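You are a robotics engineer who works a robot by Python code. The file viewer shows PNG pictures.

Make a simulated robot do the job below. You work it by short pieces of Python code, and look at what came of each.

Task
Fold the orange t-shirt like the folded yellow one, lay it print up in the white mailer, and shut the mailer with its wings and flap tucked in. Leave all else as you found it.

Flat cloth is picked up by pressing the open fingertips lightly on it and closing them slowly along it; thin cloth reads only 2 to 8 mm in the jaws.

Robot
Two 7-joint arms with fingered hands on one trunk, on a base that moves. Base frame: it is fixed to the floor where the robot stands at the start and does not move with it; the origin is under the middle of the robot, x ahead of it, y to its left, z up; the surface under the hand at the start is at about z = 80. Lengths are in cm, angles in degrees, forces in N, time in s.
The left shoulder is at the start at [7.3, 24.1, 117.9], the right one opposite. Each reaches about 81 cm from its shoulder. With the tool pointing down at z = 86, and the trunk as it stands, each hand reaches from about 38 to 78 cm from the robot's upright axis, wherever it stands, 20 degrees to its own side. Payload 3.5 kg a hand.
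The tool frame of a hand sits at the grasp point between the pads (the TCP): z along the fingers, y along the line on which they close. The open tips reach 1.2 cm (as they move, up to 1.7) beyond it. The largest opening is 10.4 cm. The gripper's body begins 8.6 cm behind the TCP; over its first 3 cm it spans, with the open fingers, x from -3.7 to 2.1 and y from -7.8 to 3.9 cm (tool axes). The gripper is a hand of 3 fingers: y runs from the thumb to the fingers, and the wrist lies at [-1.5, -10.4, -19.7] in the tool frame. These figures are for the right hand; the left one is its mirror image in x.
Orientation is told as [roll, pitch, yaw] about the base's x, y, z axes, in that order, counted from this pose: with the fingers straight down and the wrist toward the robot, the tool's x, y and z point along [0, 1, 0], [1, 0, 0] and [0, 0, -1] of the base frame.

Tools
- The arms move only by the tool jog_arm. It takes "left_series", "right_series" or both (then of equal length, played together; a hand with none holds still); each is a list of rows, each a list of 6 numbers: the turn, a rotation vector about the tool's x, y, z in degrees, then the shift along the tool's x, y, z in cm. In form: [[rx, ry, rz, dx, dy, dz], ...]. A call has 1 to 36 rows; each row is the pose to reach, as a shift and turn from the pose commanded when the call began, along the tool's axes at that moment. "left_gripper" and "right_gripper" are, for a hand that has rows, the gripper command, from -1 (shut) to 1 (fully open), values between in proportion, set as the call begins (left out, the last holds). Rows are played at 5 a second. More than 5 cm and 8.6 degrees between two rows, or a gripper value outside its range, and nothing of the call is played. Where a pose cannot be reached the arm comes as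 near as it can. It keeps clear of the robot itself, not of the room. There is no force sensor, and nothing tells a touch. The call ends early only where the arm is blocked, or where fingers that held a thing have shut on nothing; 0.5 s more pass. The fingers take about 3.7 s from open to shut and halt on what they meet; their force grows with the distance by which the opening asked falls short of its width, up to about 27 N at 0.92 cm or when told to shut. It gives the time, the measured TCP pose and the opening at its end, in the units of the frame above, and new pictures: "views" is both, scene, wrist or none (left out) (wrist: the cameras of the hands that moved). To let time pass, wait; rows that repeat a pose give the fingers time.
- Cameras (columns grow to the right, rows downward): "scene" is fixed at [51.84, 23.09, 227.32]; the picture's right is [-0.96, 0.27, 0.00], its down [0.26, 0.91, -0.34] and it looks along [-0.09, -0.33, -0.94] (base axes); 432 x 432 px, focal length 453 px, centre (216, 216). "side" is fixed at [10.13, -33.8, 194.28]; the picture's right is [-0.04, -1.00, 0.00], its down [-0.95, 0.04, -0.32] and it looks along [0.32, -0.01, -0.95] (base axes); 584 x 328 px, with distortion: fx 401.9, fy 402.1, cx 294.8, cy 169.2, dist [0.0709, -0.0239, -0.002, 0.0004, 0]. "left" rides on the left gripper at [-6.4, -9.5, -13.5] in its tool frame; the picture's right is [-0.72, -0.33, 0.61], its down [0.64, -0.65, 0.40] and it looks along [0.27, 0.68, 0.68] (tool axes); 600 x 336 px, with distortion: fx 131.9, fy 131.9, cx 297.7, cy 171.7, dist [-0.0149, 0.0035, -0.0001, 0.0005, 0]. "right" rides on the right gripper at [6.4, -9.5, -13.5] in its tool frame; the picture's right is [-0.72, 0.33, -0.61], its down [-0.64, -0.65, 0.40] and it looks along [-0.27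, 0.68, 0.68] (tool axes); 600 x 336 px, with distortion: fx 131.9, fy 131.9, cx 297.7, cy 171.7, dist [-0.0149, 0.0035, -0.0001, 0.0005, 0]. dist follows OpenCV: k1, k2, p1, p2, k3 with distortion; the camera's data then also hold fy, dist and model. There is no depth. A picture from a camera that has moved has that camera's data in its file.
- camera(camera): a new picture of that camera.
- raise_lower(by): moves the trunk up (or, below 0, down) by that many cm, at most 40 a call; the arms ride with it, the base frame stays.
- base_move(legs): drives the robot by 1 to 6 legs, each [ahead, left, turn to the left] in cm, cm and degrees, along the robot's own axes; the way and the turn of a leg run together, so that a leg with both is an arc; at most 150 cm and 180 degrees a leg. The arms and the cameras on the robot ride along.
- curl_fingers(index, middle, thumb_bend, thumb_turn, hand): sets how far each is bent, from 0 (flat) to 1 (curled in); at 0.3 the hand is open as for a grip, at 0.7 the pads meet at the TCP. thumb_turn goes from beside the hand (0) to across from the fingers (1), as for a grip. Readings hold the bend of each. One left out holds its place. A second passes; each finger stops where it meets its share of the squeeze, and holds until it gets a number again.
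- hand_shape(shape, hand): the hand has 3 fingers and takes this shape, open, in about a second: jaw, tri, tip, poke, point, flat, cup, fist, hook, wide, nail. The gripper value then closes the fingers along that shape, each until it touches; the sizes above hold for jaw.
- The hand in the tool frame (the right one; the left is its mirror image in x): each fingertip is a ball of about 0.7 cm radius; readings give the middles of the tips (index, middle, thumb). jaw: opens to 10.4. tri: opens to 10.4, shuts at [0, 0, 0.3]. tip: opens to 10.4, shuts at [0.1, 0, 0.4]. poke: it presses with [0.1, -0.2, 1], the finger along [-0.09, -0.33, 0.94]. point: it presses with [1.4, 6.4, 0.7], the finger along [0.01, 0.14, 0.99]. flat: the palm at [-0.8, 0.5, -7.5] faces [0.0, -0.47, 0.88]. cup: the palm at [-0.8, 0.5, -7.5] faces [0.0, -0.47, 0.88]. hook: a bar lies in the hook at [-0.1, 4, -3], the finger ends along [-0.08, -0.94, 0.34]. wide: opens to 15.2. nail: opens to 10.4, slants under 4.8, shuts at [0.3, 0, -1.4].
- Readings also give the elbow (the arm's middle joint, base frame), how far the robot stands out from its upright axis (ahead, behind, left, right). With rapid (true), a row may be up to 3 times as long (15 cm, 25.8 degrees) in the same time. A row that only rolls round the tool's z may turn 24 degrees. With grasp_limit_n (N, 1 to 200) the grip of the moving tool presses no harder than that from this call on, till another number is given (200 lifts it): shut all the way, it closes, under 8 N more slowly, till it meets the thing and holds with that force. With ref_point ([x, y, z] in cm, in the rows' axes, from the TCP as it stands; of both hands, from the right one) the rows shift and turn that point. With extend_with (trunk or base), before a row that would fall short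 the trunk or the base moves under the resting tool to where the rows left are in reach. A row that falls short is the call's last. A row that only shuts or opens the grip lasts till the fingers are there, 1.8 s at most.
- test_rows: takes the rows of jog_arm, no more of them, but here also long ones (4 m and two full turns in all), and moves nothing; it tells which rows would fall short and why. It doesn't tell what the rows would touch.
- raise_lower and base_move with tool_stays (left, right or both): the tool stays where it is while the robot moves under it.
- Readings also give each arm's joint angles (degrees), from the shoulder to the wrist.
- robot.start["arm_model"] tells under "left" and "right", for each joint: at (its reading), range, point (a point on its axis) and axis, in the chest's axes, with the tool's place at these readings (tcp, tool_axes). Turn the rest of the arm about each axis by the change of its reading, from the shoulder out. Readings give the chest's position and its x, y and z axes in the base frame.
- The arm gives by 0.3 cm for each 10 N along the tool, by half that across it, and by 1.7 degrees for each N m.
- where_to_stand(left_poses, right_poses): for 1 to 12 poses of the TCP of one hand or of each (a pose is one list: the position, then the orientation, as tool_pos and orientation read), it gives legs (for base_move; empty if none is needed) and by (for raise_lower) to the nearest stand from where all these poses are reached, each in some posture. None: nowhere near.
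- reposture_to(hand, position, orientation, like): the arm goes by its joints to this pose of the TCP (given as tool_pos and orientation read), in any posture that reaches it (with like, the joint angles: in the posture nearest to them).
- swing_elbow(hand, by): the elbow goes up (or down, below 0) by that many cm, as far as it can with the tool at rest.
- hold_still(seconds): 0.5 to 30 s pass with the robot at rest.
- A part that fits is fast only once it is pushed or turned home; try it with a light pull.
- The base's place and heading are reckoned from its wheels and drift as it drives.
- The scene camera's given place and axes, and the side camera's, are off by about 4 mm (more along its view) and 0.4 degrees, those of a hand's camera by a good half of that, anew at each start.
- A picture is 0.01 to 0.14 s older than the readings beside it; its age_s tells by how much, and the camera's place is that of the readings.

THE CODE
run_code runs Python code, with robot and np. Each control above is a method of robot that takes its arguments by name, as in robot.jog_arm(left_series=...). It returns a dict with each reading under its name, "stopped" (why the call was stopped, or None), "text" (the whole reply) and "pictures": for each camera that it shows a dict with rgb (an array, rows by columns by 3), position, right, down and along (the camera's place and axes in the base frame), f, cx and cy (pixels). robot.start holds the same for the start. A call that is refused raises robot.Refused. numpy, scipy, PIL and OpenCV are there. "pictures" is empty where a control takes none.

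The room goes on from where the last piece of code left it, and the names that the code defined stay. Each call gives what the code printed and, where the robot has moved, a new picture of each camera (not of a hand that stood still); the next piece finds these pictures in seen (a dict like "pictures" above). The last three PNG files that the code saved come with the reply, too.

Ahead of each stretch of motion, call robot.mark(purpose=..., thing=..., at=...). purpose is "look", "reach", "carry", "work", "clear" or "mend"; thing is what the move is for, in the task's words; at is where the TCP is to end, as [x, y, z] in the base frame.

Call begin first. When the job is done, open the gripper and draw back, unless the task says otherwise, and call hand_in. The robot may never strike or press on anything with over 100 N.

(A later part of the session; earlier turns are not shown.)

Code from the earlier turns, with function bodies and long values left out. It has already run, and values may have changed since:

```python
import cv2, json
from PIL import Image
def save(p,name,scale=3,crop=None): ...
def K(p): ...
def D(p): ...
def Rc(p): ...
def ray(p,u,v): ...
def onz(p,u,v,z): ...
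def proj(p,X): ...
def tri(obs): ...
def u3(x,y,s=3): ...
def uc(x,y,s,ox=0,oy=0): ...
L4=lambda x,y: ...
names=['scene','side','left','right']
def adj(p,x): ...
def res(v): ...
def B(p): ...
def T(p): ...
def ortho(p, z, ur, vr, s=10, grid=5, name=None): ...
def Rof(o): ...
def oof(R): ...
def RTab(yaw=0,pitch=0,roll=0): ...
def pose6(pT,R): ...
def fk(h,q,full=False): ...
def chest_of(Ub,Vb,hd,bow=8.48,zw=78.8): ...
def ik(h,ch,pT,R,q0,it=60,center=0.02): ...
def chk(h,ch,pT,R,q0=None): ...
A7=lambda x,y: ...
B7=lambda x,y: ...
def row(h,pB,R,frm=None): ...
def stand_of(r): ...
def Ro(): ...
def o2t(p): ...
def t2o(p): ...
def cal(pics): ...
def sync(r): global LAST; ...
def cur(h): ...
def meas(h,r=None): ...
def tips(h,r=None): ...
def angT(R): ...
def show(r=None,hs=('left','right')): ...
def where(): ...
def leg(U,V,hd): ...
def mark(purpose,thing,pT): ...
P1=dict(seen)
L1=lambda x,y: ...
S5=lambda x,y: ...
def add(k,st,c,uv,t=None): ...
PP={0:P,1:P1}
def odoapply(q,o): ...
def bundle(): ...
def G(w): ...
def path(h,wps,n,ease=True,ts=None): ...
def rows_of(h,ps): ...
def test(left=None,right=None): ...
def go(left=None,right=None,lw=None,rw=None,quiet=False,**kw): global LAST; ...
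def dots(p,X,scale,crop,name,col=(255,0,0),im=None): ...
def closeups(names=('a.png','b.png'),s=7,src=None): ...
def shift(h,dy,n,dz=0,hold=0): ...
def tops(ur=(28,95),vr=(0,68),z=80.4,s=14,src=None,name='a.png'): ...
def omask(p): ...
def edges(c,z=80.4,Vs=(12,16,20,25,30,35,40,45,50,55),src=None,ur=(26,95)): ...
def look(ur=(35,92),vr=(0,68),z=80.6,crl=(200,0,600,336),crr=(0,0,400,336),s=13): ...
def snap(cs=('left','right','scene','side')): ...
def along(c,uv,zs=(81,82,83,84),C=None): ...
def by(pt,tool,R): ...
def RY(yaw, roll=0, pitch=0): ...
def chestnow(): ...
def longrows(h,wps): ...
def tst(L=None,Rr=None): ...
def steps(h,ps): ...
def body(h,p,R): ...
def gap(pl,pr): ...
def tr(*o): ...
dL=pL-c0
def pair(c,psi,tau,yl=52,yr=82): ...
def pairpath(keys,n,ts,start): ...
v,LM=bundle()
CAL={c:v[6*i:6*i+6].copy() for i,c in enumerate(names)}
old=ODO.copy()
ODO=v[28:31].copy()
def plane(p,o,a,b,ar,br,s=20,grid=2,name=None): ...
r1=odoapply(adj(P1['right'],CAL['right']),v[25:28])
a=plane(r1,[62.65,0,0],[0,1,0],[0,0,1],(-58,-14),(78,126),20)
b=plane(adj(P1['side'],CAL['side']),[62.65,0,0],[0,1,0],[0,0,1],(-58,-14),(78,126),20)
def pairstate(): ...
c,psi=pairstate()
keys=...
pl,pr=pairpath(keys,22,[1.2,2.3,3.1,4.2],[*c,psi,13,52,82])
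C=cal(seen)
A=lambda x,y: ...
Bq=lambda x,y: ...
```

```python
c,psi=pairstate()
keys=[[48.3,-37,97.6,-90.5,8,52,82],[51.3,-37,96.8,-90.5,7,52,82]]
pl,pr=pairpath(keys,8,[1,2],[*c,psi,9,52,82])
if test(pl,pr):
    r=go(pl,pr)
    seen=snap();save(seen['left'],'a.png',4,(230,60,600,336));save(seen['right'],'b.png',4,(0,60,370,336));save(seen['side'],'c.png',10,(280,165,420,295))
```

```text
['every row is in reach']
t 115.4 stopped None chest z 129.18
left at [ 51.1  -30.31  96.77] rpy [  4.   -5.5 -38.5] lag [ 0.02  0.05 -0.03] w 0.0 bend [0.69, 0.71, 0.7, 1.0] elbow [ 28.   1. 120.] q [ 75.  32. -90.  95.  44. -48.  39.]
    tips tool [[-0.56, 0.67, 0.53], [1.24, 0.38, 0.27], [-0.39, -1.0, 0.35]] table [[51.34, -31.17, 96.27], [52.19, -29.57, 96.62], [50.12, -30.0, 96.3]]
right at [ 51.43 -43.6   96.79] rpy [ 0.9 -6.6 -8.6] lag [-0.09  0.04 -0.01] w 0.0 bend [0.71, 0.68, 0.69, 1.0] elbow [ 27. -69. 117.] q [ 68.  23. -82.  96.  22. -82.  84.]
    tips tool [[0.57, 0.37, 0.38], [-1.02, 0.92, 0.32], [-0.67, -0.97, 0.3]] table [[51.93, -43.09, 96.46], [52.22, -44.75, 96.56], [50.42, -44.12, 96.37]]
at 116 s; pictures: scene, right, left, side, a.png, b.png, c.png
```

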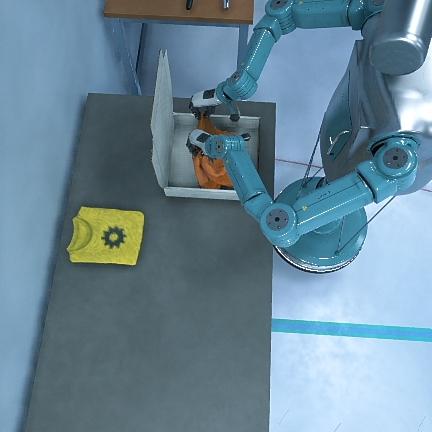

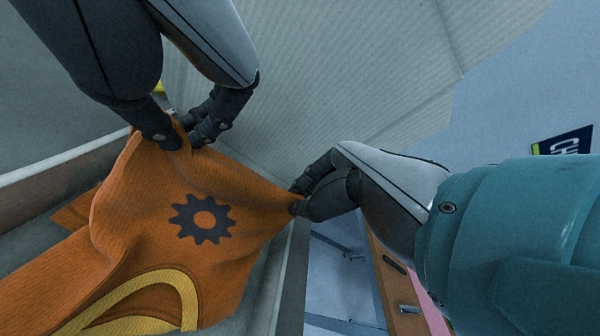

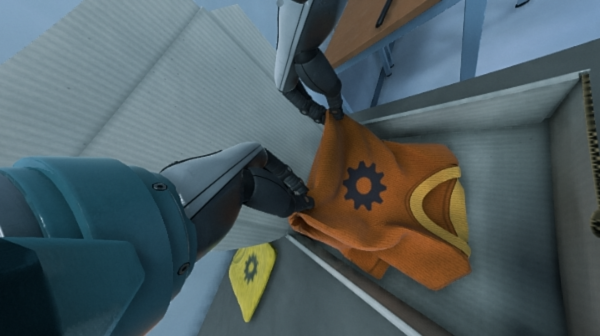

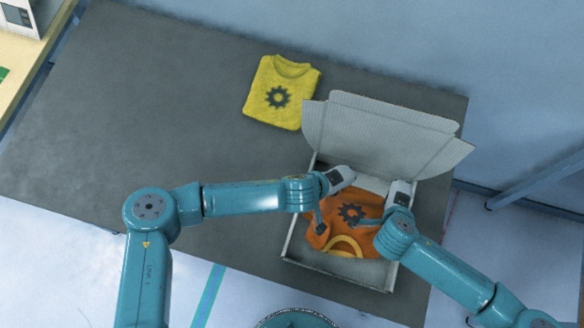

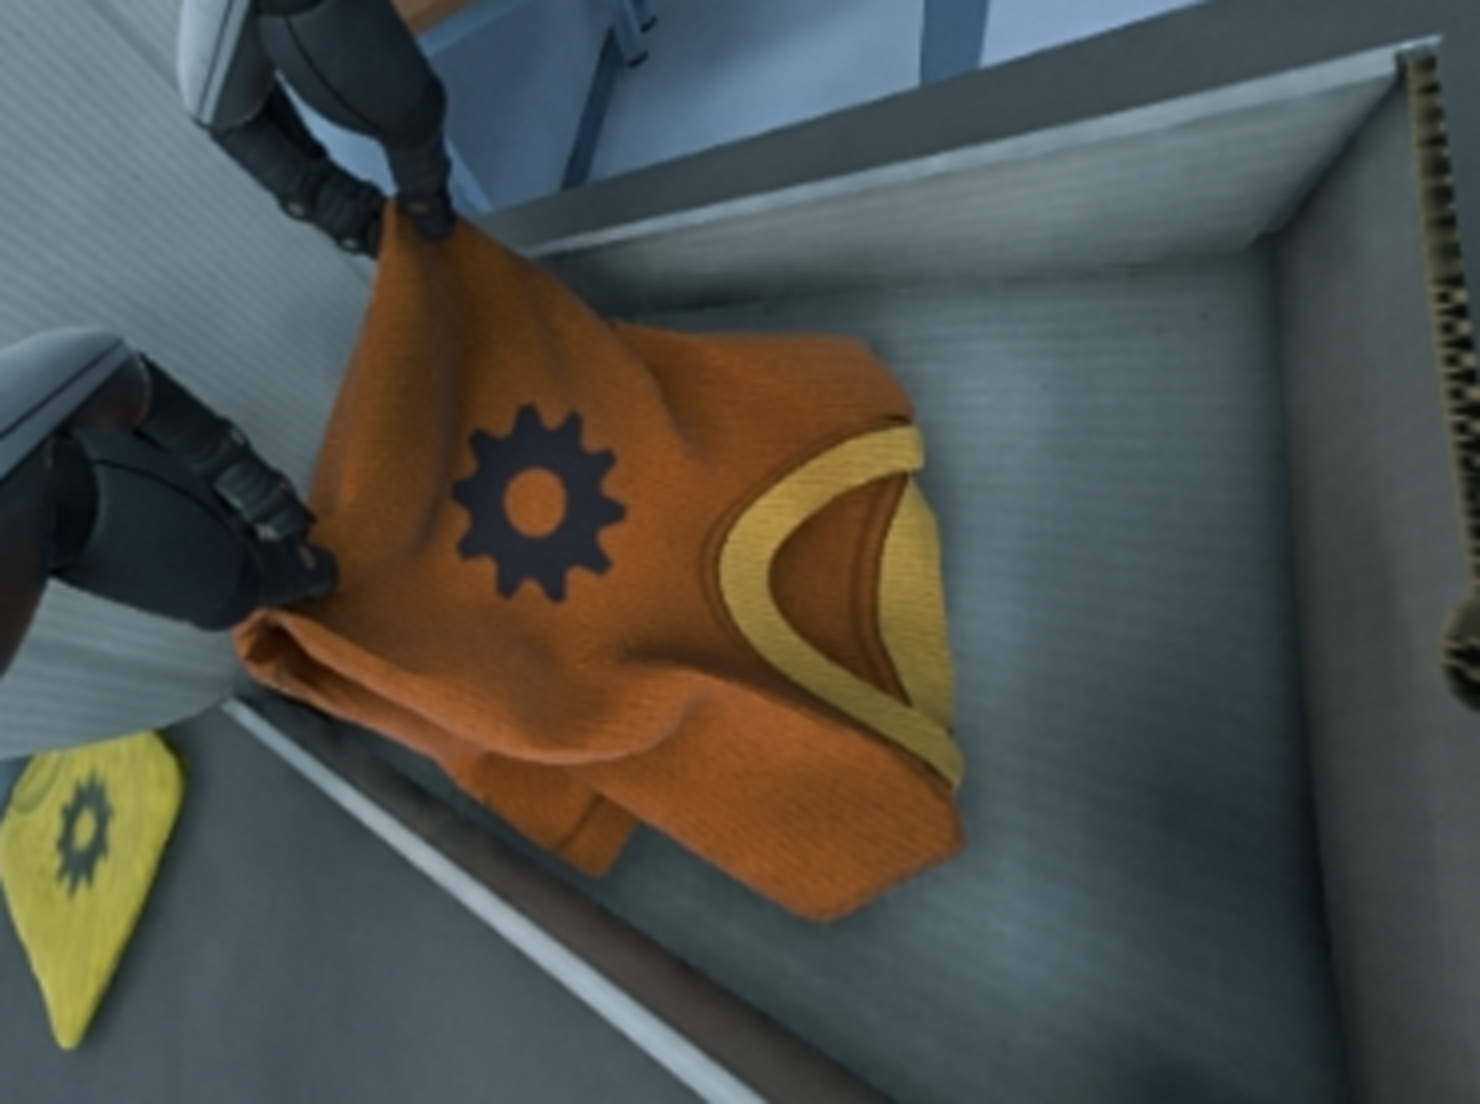

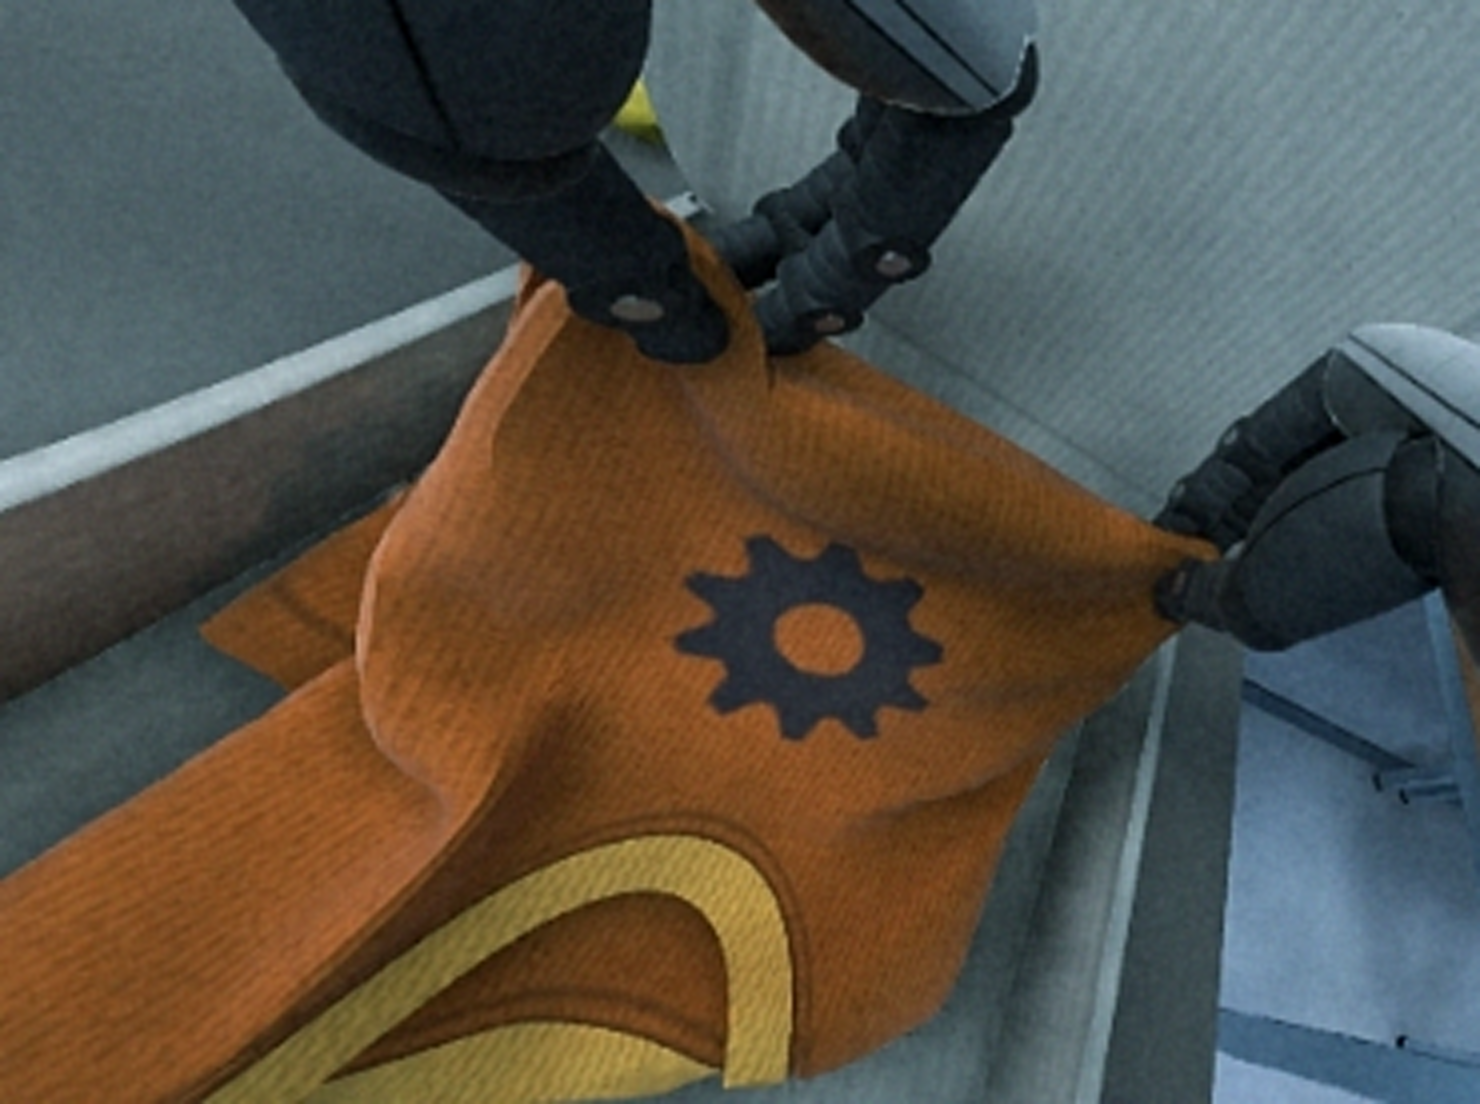

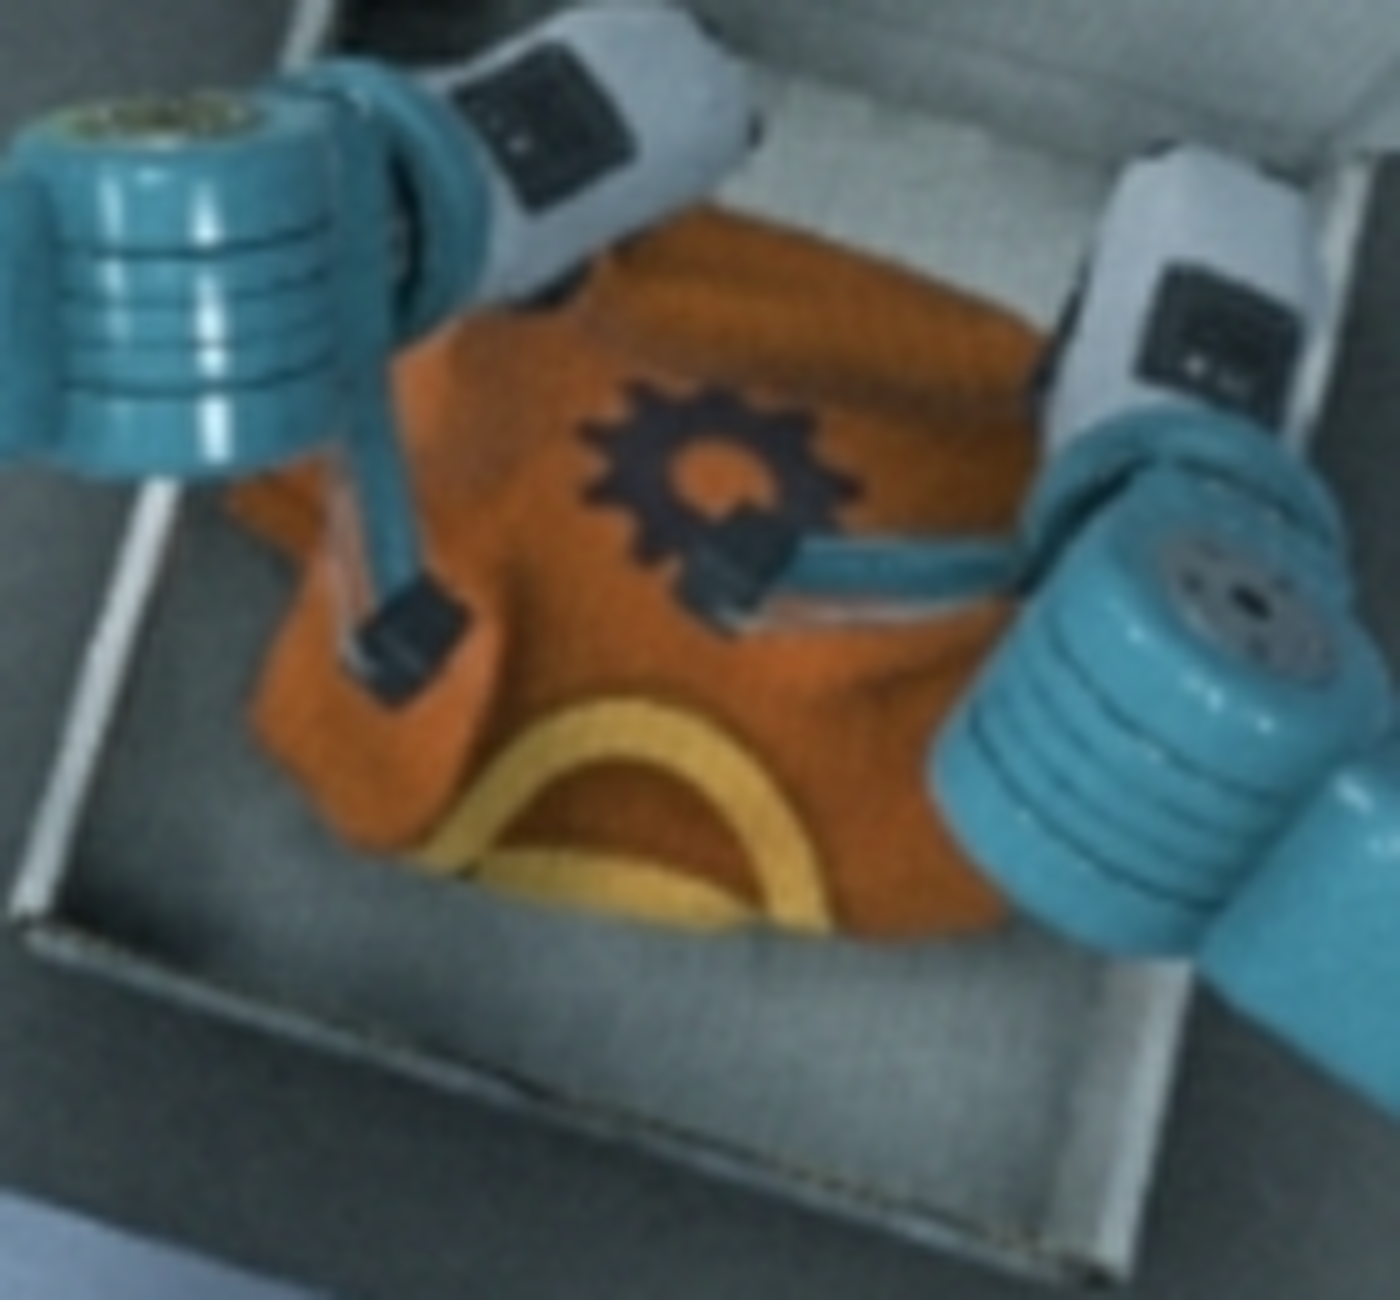

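```python
seen=snap()
C=cal(seen)
show()
print(pairstate())
import inspect
save(seen['scene'],'a.png',3,None) if False else None
```

```text
t 115.4 stopped None chest z 129.18
left at [ 51.1  -30.31  96.77] rpy [  4.   -5.5 -38.5] lag [ 0.02  0.05 -0.03] w 0.0 bend [0.69, 0.71, 0.7, 1.0] elbow [ 28.   1. 120.] q [ 75.  32. -90.  95.  44. -48.  39.]
    tips tool [[-0.56, 0.67, 0.53], [1.24, 0.38, 0.27], [-0.39, -1.0, 0.35]] table [[51.34, -31.17, 96.27], [52.19, -29.57, 96.62], [50.12, -30.0, 96.3]]
right at [ 51.43 -43.6   96.79] rpy [ 0.9 -6.6 -8.6] lag [-0.09  0.04 -0.01] w 0.0 bend [0.71, 0.68, 0.69, 1.0] elbow [ 27. -69. 117.] q [ 68.  23. -82.  96.  22. -82.  84.]
    tips tool [[0.57, 0.37, 0.38], [-1.02, 0.92, 0.32], [-0.67, -0.97, 0.3]] table [[51.93, -43.09, 96.46], [52.22, -44.75, 96.56], [50.42, -44.12, 96.37]]
(array([ 51.3, -37. ,  96.8]), np.float64(-90.50000000000006))
at 116 s; pictures: none, as the robot has not moved
```

```python
print({k:v['rgb'].shape for k,v in seen.items()})
tops(ur=(24,72),vr=(-58,-14),z=80.8,s=16,name='a.png')
save(seen['left'],'b.png',2.5,None)
save(seen['right'],'c.png',2.5,None)
```

```text
{'scene': (432, 432, 3), 'right': (336, 600, 3), 'left': (336, 600, 3), 'side': (328, 584, 3)}
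at 116 s; pictures: a.png, b.png, c.png
```

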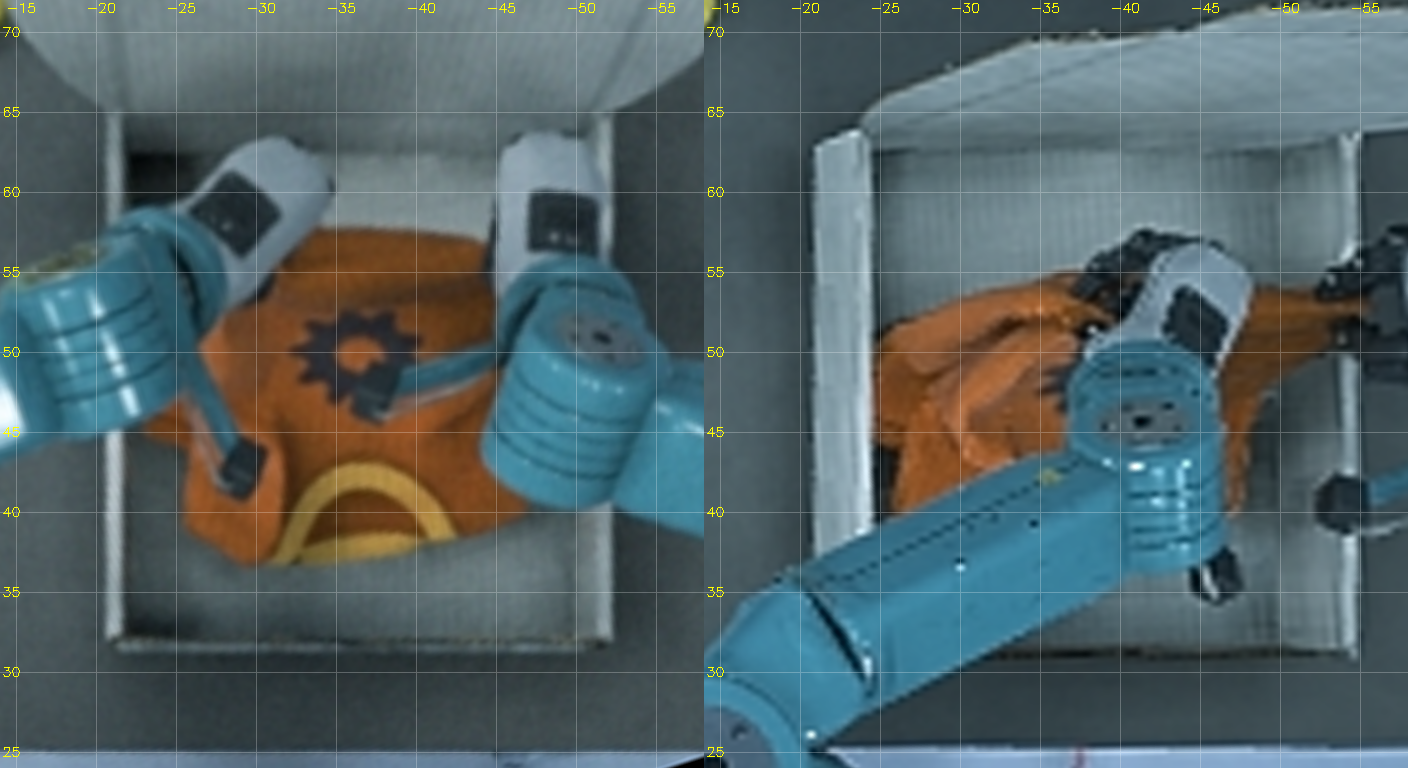

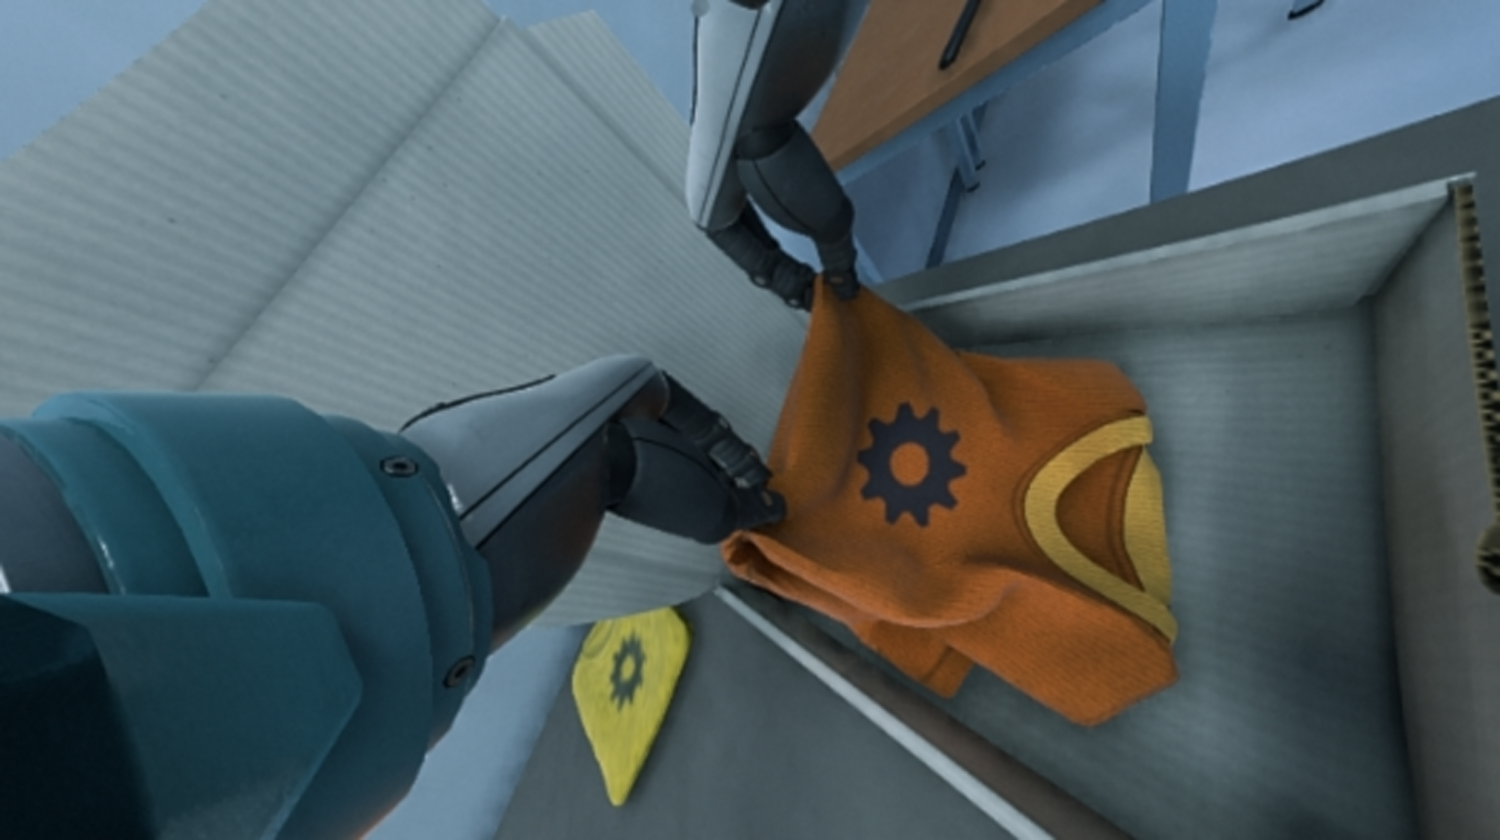

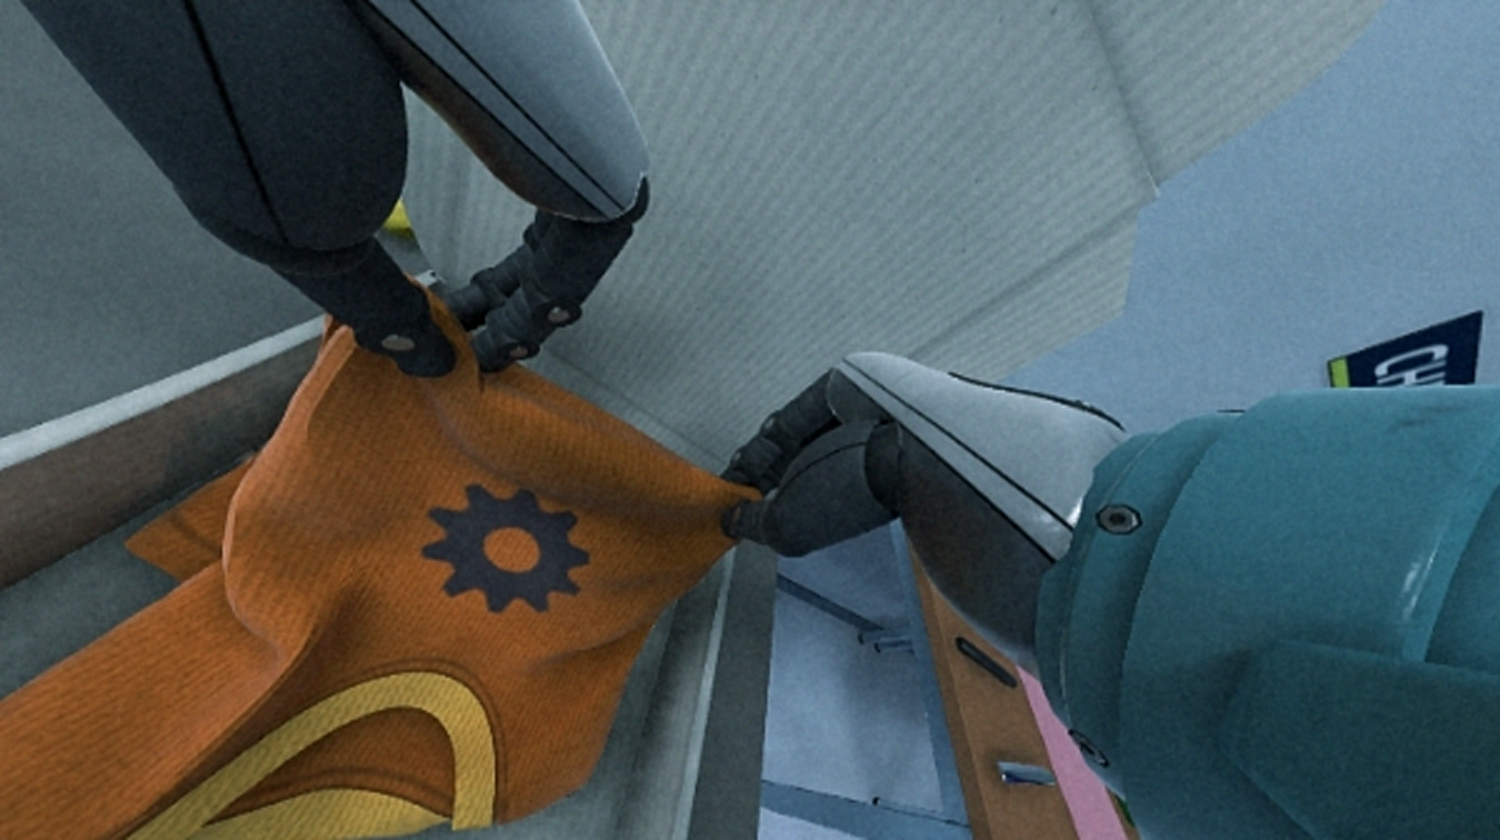

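```python
s=2.5
def u(x,y): return (x/s-0.3,y/s-0.3)
print('right collar tip',tr(('left',u(1152,442)),('right',u(458,829))))
print('right collar out',tr(('left',u(1147,414)),('right',u(495,824))))
print('gear',tr(('left',u(909,464)),('right',u(513,549))))
print('collar low',tr(('left',u(1026,500)),('right',u(400,671))))
print('hem corner',tr(('left',u(950,697)),('right',u(126,544))))
for n,uv in [('L shoulder',u(1095,724)),('L sh2',u(1177,680)),('L collar',u(1175,640)),('R sh',u(1115,362)),('R side',u(960,350))]:
    print(n); along('left',uv,(80.8,81.5,82.5),C=C)
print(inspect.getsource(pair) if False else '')
```

```text
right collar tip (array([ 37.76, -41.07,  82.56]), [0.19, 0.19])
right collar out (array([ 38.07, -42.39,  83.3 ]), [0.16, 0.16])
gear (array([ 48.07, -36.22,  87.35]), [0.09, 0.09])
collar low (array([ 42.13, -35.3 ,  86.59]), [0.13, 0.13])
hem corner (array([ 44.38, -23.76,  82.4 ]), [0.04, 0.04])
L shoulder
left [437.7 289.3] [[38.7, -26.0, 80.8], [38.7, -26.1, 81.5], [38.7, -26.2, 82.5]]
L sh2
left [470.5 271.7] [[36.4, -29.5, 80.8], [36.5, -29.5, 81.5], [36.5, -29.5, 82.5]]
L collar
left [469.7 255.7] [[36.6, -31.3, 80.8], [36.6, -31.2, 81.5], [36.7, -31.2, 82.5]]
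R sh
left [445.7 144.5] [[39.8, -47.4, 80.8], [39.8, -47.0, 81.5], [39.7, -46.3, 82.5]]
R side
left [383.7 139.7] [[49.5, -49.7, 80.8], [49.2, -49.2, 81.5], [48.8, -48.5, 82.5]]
at 116 s; pictures: none, as the robot has not moved
```

```python
keys=[[54.3,-37,93.3,-90.5,7,52,82],[56.3,-37,88.8,-90.5,5,52,82],[56.8,-37,84.0,-90.5,4,52,82]]
try:
    out=pairpath(keys,10,None,[51.3,-37,96.8,-90.5,7,52,82])
    pl,pr=out[0],out[1]
    print(len(pl), np.round(pl[0][0],1),np.round(pl[-1][0],1),np.round(pr[-1][0],1))
    print(steps('left',pl),steps('right',pr))
    print(test(pl,pr)); print(gap(pl,pr))
except Exception as e:
    import traceback; traceback.print_exc()
```

```text
Traceback (most recent call last):
  File "code64", line 3, in <module>
    out=pairpath(keys,10,None,[51.3,-37,96.8,-90.5,7,52,82])
  File "code53", line 8, in pairpath
    A=np.array([start]+keys,float);f=PchipInterpolator(np.concatenate([[0],ts])/ts[-1],A);s=np.arange(1,n+1)/n;s=0.5*s+0.5*(3*s*s-2*s**3)
                                                       ~~~~~~~~~~~~~~^^^^^^^^^^
ValueError: all the input arrays must have same number of dimensions, but the array at index 0 has 1 dimension(s) and the array at index 1 has 0 dimension(s)
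at 116 s; pictures: none, as the robot has not moved
```

```python
out=pairpath(keys,10,[1,2,3],[51.3,-37,96.8,-90.5,7,52,82])
print(type(out),len(out))
pl,pr=out[0],out[1]
print(len(pl), np.round(pl[0][0],1),np.round(pl[-1][0],1),np.round(pr[-1][0],1))
print(steps('left',pl),steps('right',pr))
print(test(pl,pr)); print(gap(pl,pr))
```

```text
<class 'tuple'> 2
10 [ 51.7 -30.4  96.2] [ 56.6 -30.4  84. ] [ 57.  -43.6  84. ]
(np.float64(1.87), np.float64(0.95)) (np.float64(1.87), np.float64(0.95))
['every row is in reach']
True
[2.3 2.3 2.3 2.3 2.3 2.3 2.3 2.3 2.3 2.3]
at 116 s; pictures: scene, side
```

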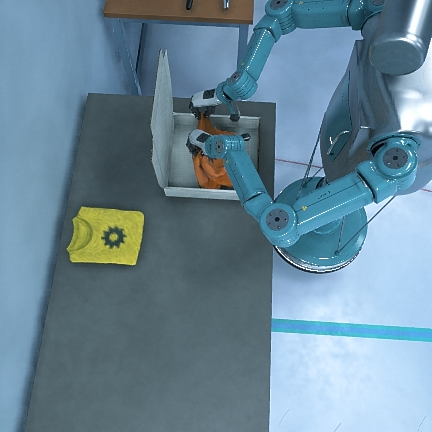

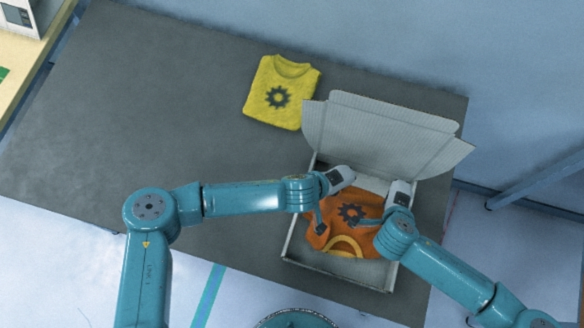

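```python
mark('carry','orange t-shirt',[56.8,-37,84.0])
r=go(pl,pr)
seen=snap(); C=cal(seen)
tops(ur=(24,72),vr=(-58,-14),z=81.5,s=16,name='a.png')
save(seen['left'],'b.png',2.5,None)
save(seen['right'],'c.png',2.5,None)
```

```text
t 118.0 stopped None chest z 129.12
left at [ 56.71 -30.36  84.08] rpy [  2.5  -3.4 -38.5] lag [ 0.13 -0.    0.08] w 0.0 bend [0.68, 0.71, 0.7, 1.0] elbow [ 28.  -7. 115.] q [ 67.  16. -96.  56.  60. -26.  17.]
    tips tool [[-0.56, 0.67, 0.53], [1.24, 0.38, 0.27], [-0.51, -0.99, 0.42]] table [[56.93, -31.22, 83.57], [57.8, -29.63, 83.89], [55.65, -30.15, 83.58]]
right at [ 56.95 -43.63  84.08] rpy [ 0.5 -3.8 -8.5] lag [-0.07  0.01  0.08] w 0.0 bend [0.71, 0.68, 0.69, 1.0] elbow [ 27. -62. 113.] q [ 61.  10. -85.  59.  20. -57.  79.]
    tips tool [[0.57, 0.37, 0.38], [-1.02, 0.92, 0.32], [-0.67, -0.97, 0.3]] table [[57.43, -43.12, 83.73], [57.73, -44.78, 83.81], [55.91, -44.15, 83.71]]
at 120 s; pictures: scene, right, left, side, a.png, b.png, c.png
```

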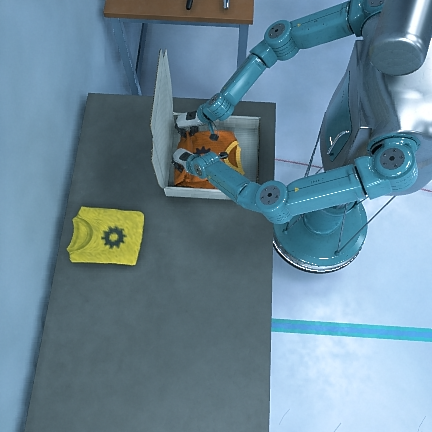

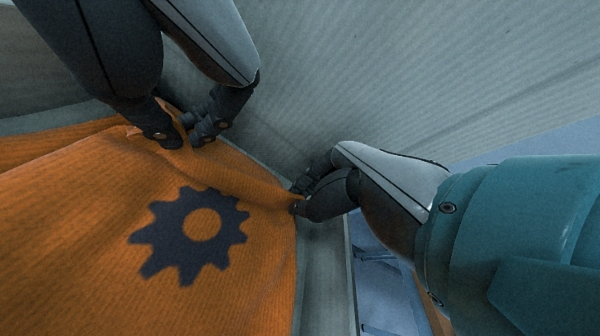

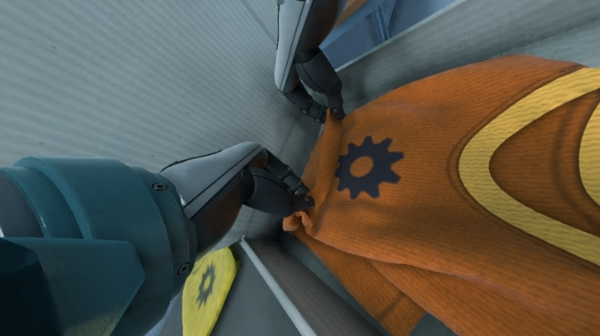

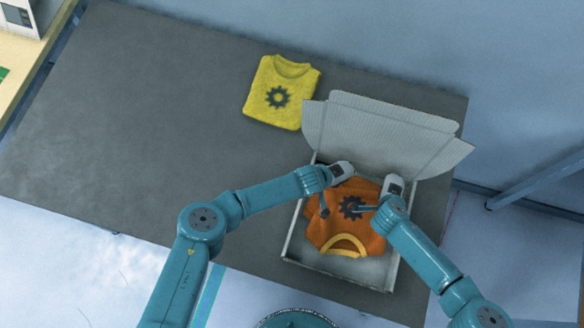

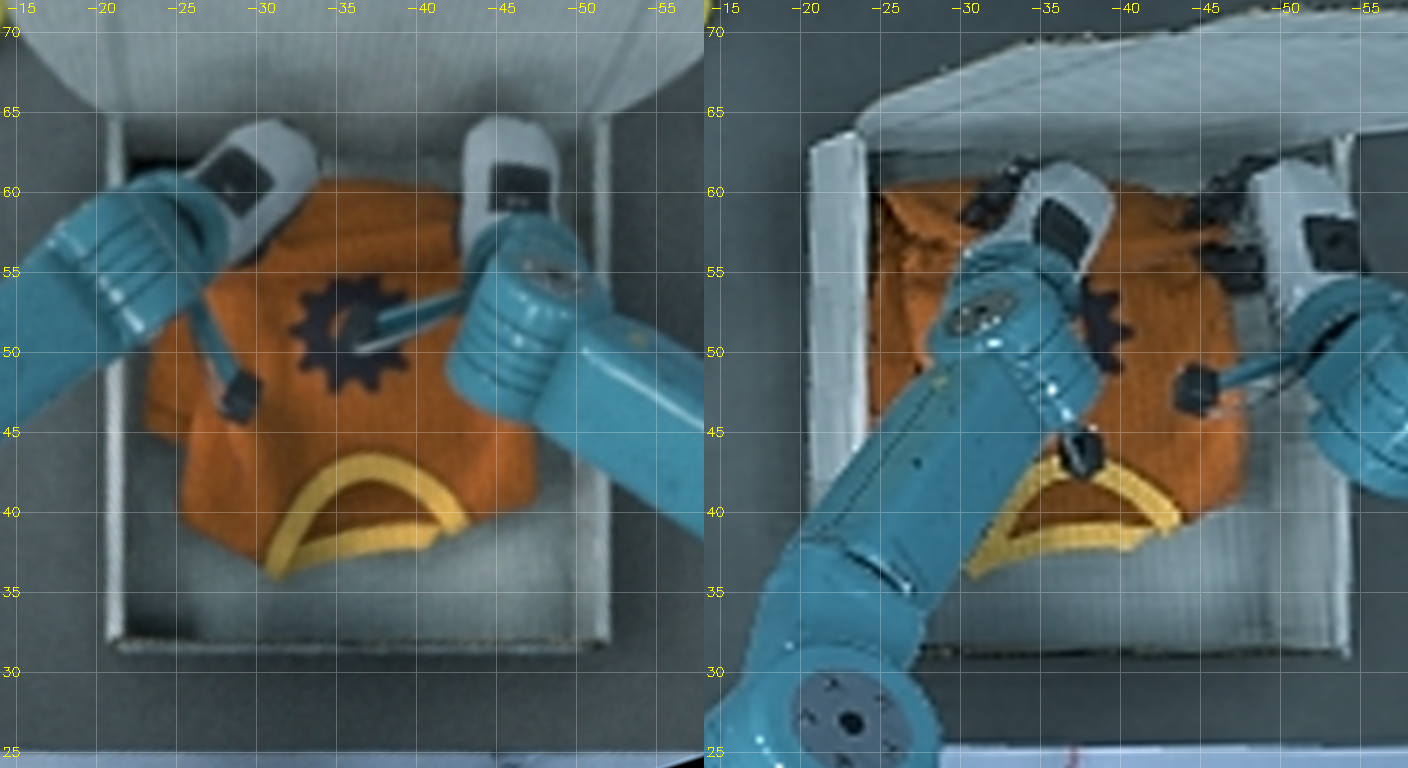

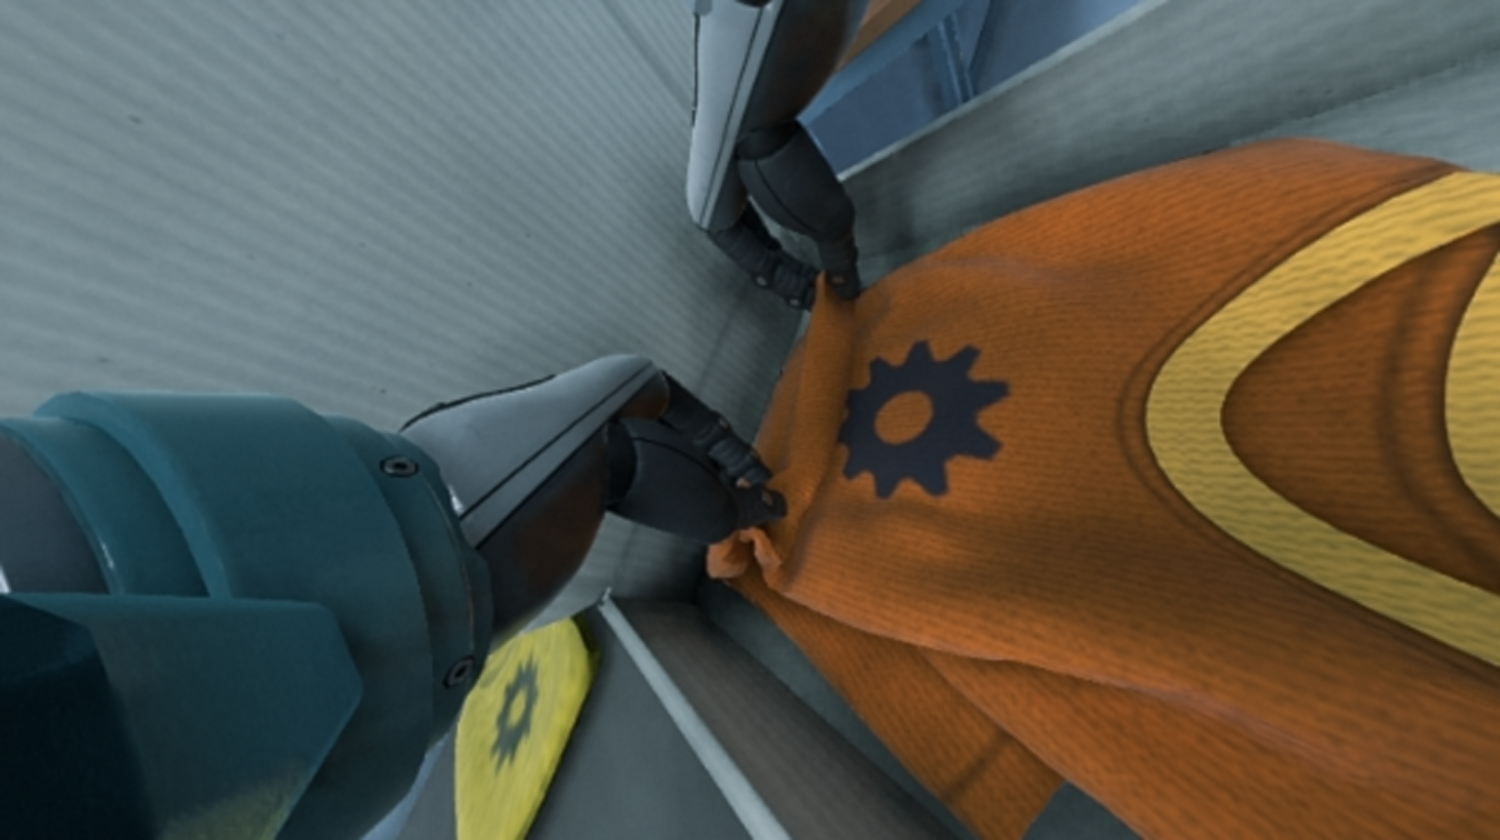

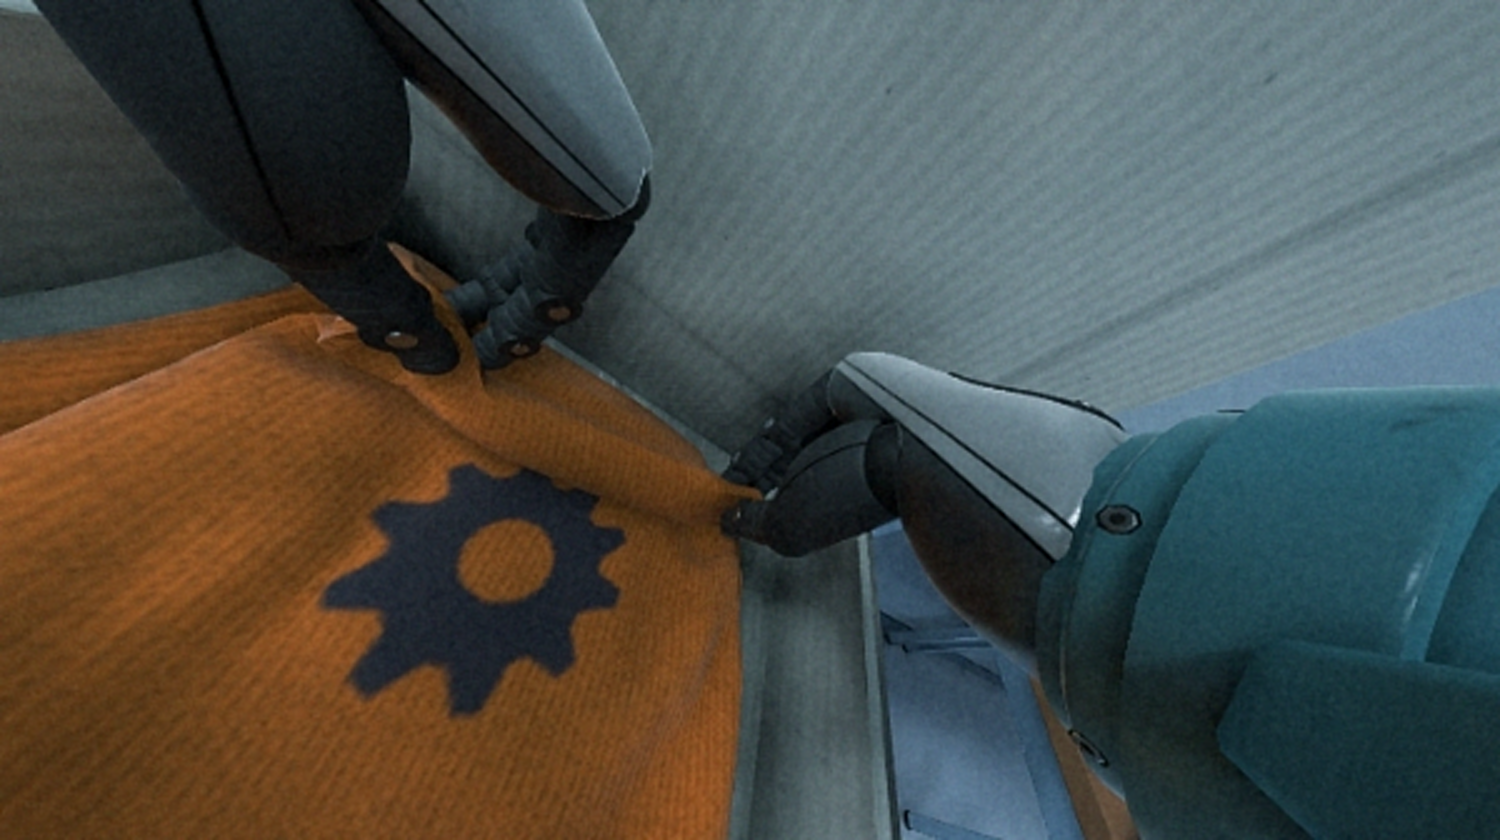

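```python
print('gear',tr(('left',u(903,417)),('right',u(506,560))))
print('gear tooth',tr(('left',u(1008,390)),('right',u(465,714))))
print('far edge',tr(('left',u(778,380)),('right',u(640,410))))
sv=seen['side']
print('collar low',tr(('left',u(1146,410)),('side',tuple(proj(C['side'],np.array([43.6,-36.9,81.5])).ravel()[:2]))))
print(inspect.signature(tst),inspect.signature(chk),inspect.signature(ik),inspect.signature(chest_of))
for U,z,tau in [(40,109,0),(34,110,-5),(30,110,-10),(28,110,-15),(28,105,-15),(28,110,-25),(30,110,0)]:
    a,b=pair(np.array([U,-37,z]),-90.5,tau)
    print(U,z,tau); print(tst([a],[b]))
```

```text
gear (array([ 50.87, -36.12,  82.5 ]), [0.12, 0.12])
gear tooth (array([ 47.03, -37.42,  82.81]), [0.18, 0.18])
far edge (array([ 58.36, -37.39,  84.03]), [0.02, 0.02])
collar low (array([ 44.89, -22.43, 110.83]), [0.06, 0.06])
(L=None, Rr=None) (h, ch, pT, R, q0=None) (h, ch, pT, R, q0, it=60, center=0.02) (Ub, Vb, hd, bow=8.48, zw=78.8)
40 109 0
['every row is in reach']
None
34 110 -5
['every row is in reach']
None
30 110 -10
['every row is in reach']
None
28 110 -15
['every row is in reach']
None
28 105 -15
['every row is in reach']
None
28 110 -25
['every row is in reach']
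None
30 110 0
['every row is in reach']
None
at 121 s; pictures: scene, side
```

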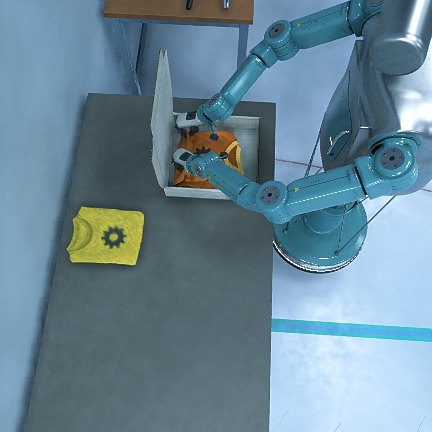

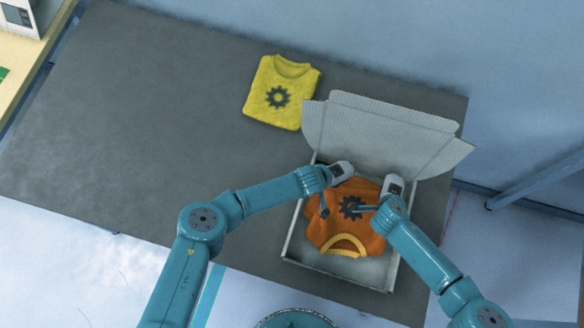

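```python
st=[56.8,-37,84.0,-90.5,4,52,82]
keys=[[53.5,-37,93.5,-90.5,3,52,82],[47,-37,105,-90.5,0,52,82],[39,-37,112,-90.5,-5,52,82],[31,-37,112.5,-90.5,-10,52,82]]
pl,pr=pairpath(keys,18,[1,2.2,3.3,4.4],st)
print(steps('left',pl),steps('right',pr)); ok=test(pl,pr); print(gap(pl,pr).min())
if ok:
    mark('mend','orange t-shirt',[31,-37,112.5])
    r=go(pl,pr)
    seen=snap(); C=cal(seen)
    save(seen['scene'],'a.png',5,(130,60,330,230))
    save(seen['left'],'b.png',2.5,None)
    save(seen['right'],'c.png',2.5,None)
```

```text
(np.float64(3.4), np.float64(1.44)) (np.float64(3.4), np.float64(1.44))
['every row is in reach']
2.3
t 124.6 stopped None chest z 129.43
left at [ 30.94 -30.31 112.5 ] rpy [ -6.3   7.8 -38.9] lag [ 0.16  0.05 -0.  ] w 0.0 bend [0.68, 0.72, 0.7, 0.99] elbow [ 27.   5. 130.] q [ 95.  40. -82. 134.  75. -75.  61.]
    tips tool [[-0.56, 0.67, 0.53], [1.32, 0.23, 0.21], [-0.5, -0.93, 0.31]] table [[31.02, -31.16, 111.95], [31.89, -29.42, 112.12], [29.86, -30.12, 112.38]]
right at [ 31.28 -43.63 112.5 ] rpy [-1.7  9.7 -8.6] lag [ 0.06  0.02 -0.  ] w 0.0 bend [0.71, 0.69, 0.69, 1.0] elbow [ 29. -71. 135.] q [ 105.   26.  -90.  133.   76. -100.  112.]
    tips tool [[0.47, 0.31, 0.41], [-0.98, 0.79, 0.42], [-0.67, -1.11, 0.3]] table [[31.58, -43.21, 112.03], [31.83, -44.71, 111.98], [30.05, -44.13, 112.41]]
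at 126 s; pictures: scene, right, left, side, a.png, b.png, c.png
```

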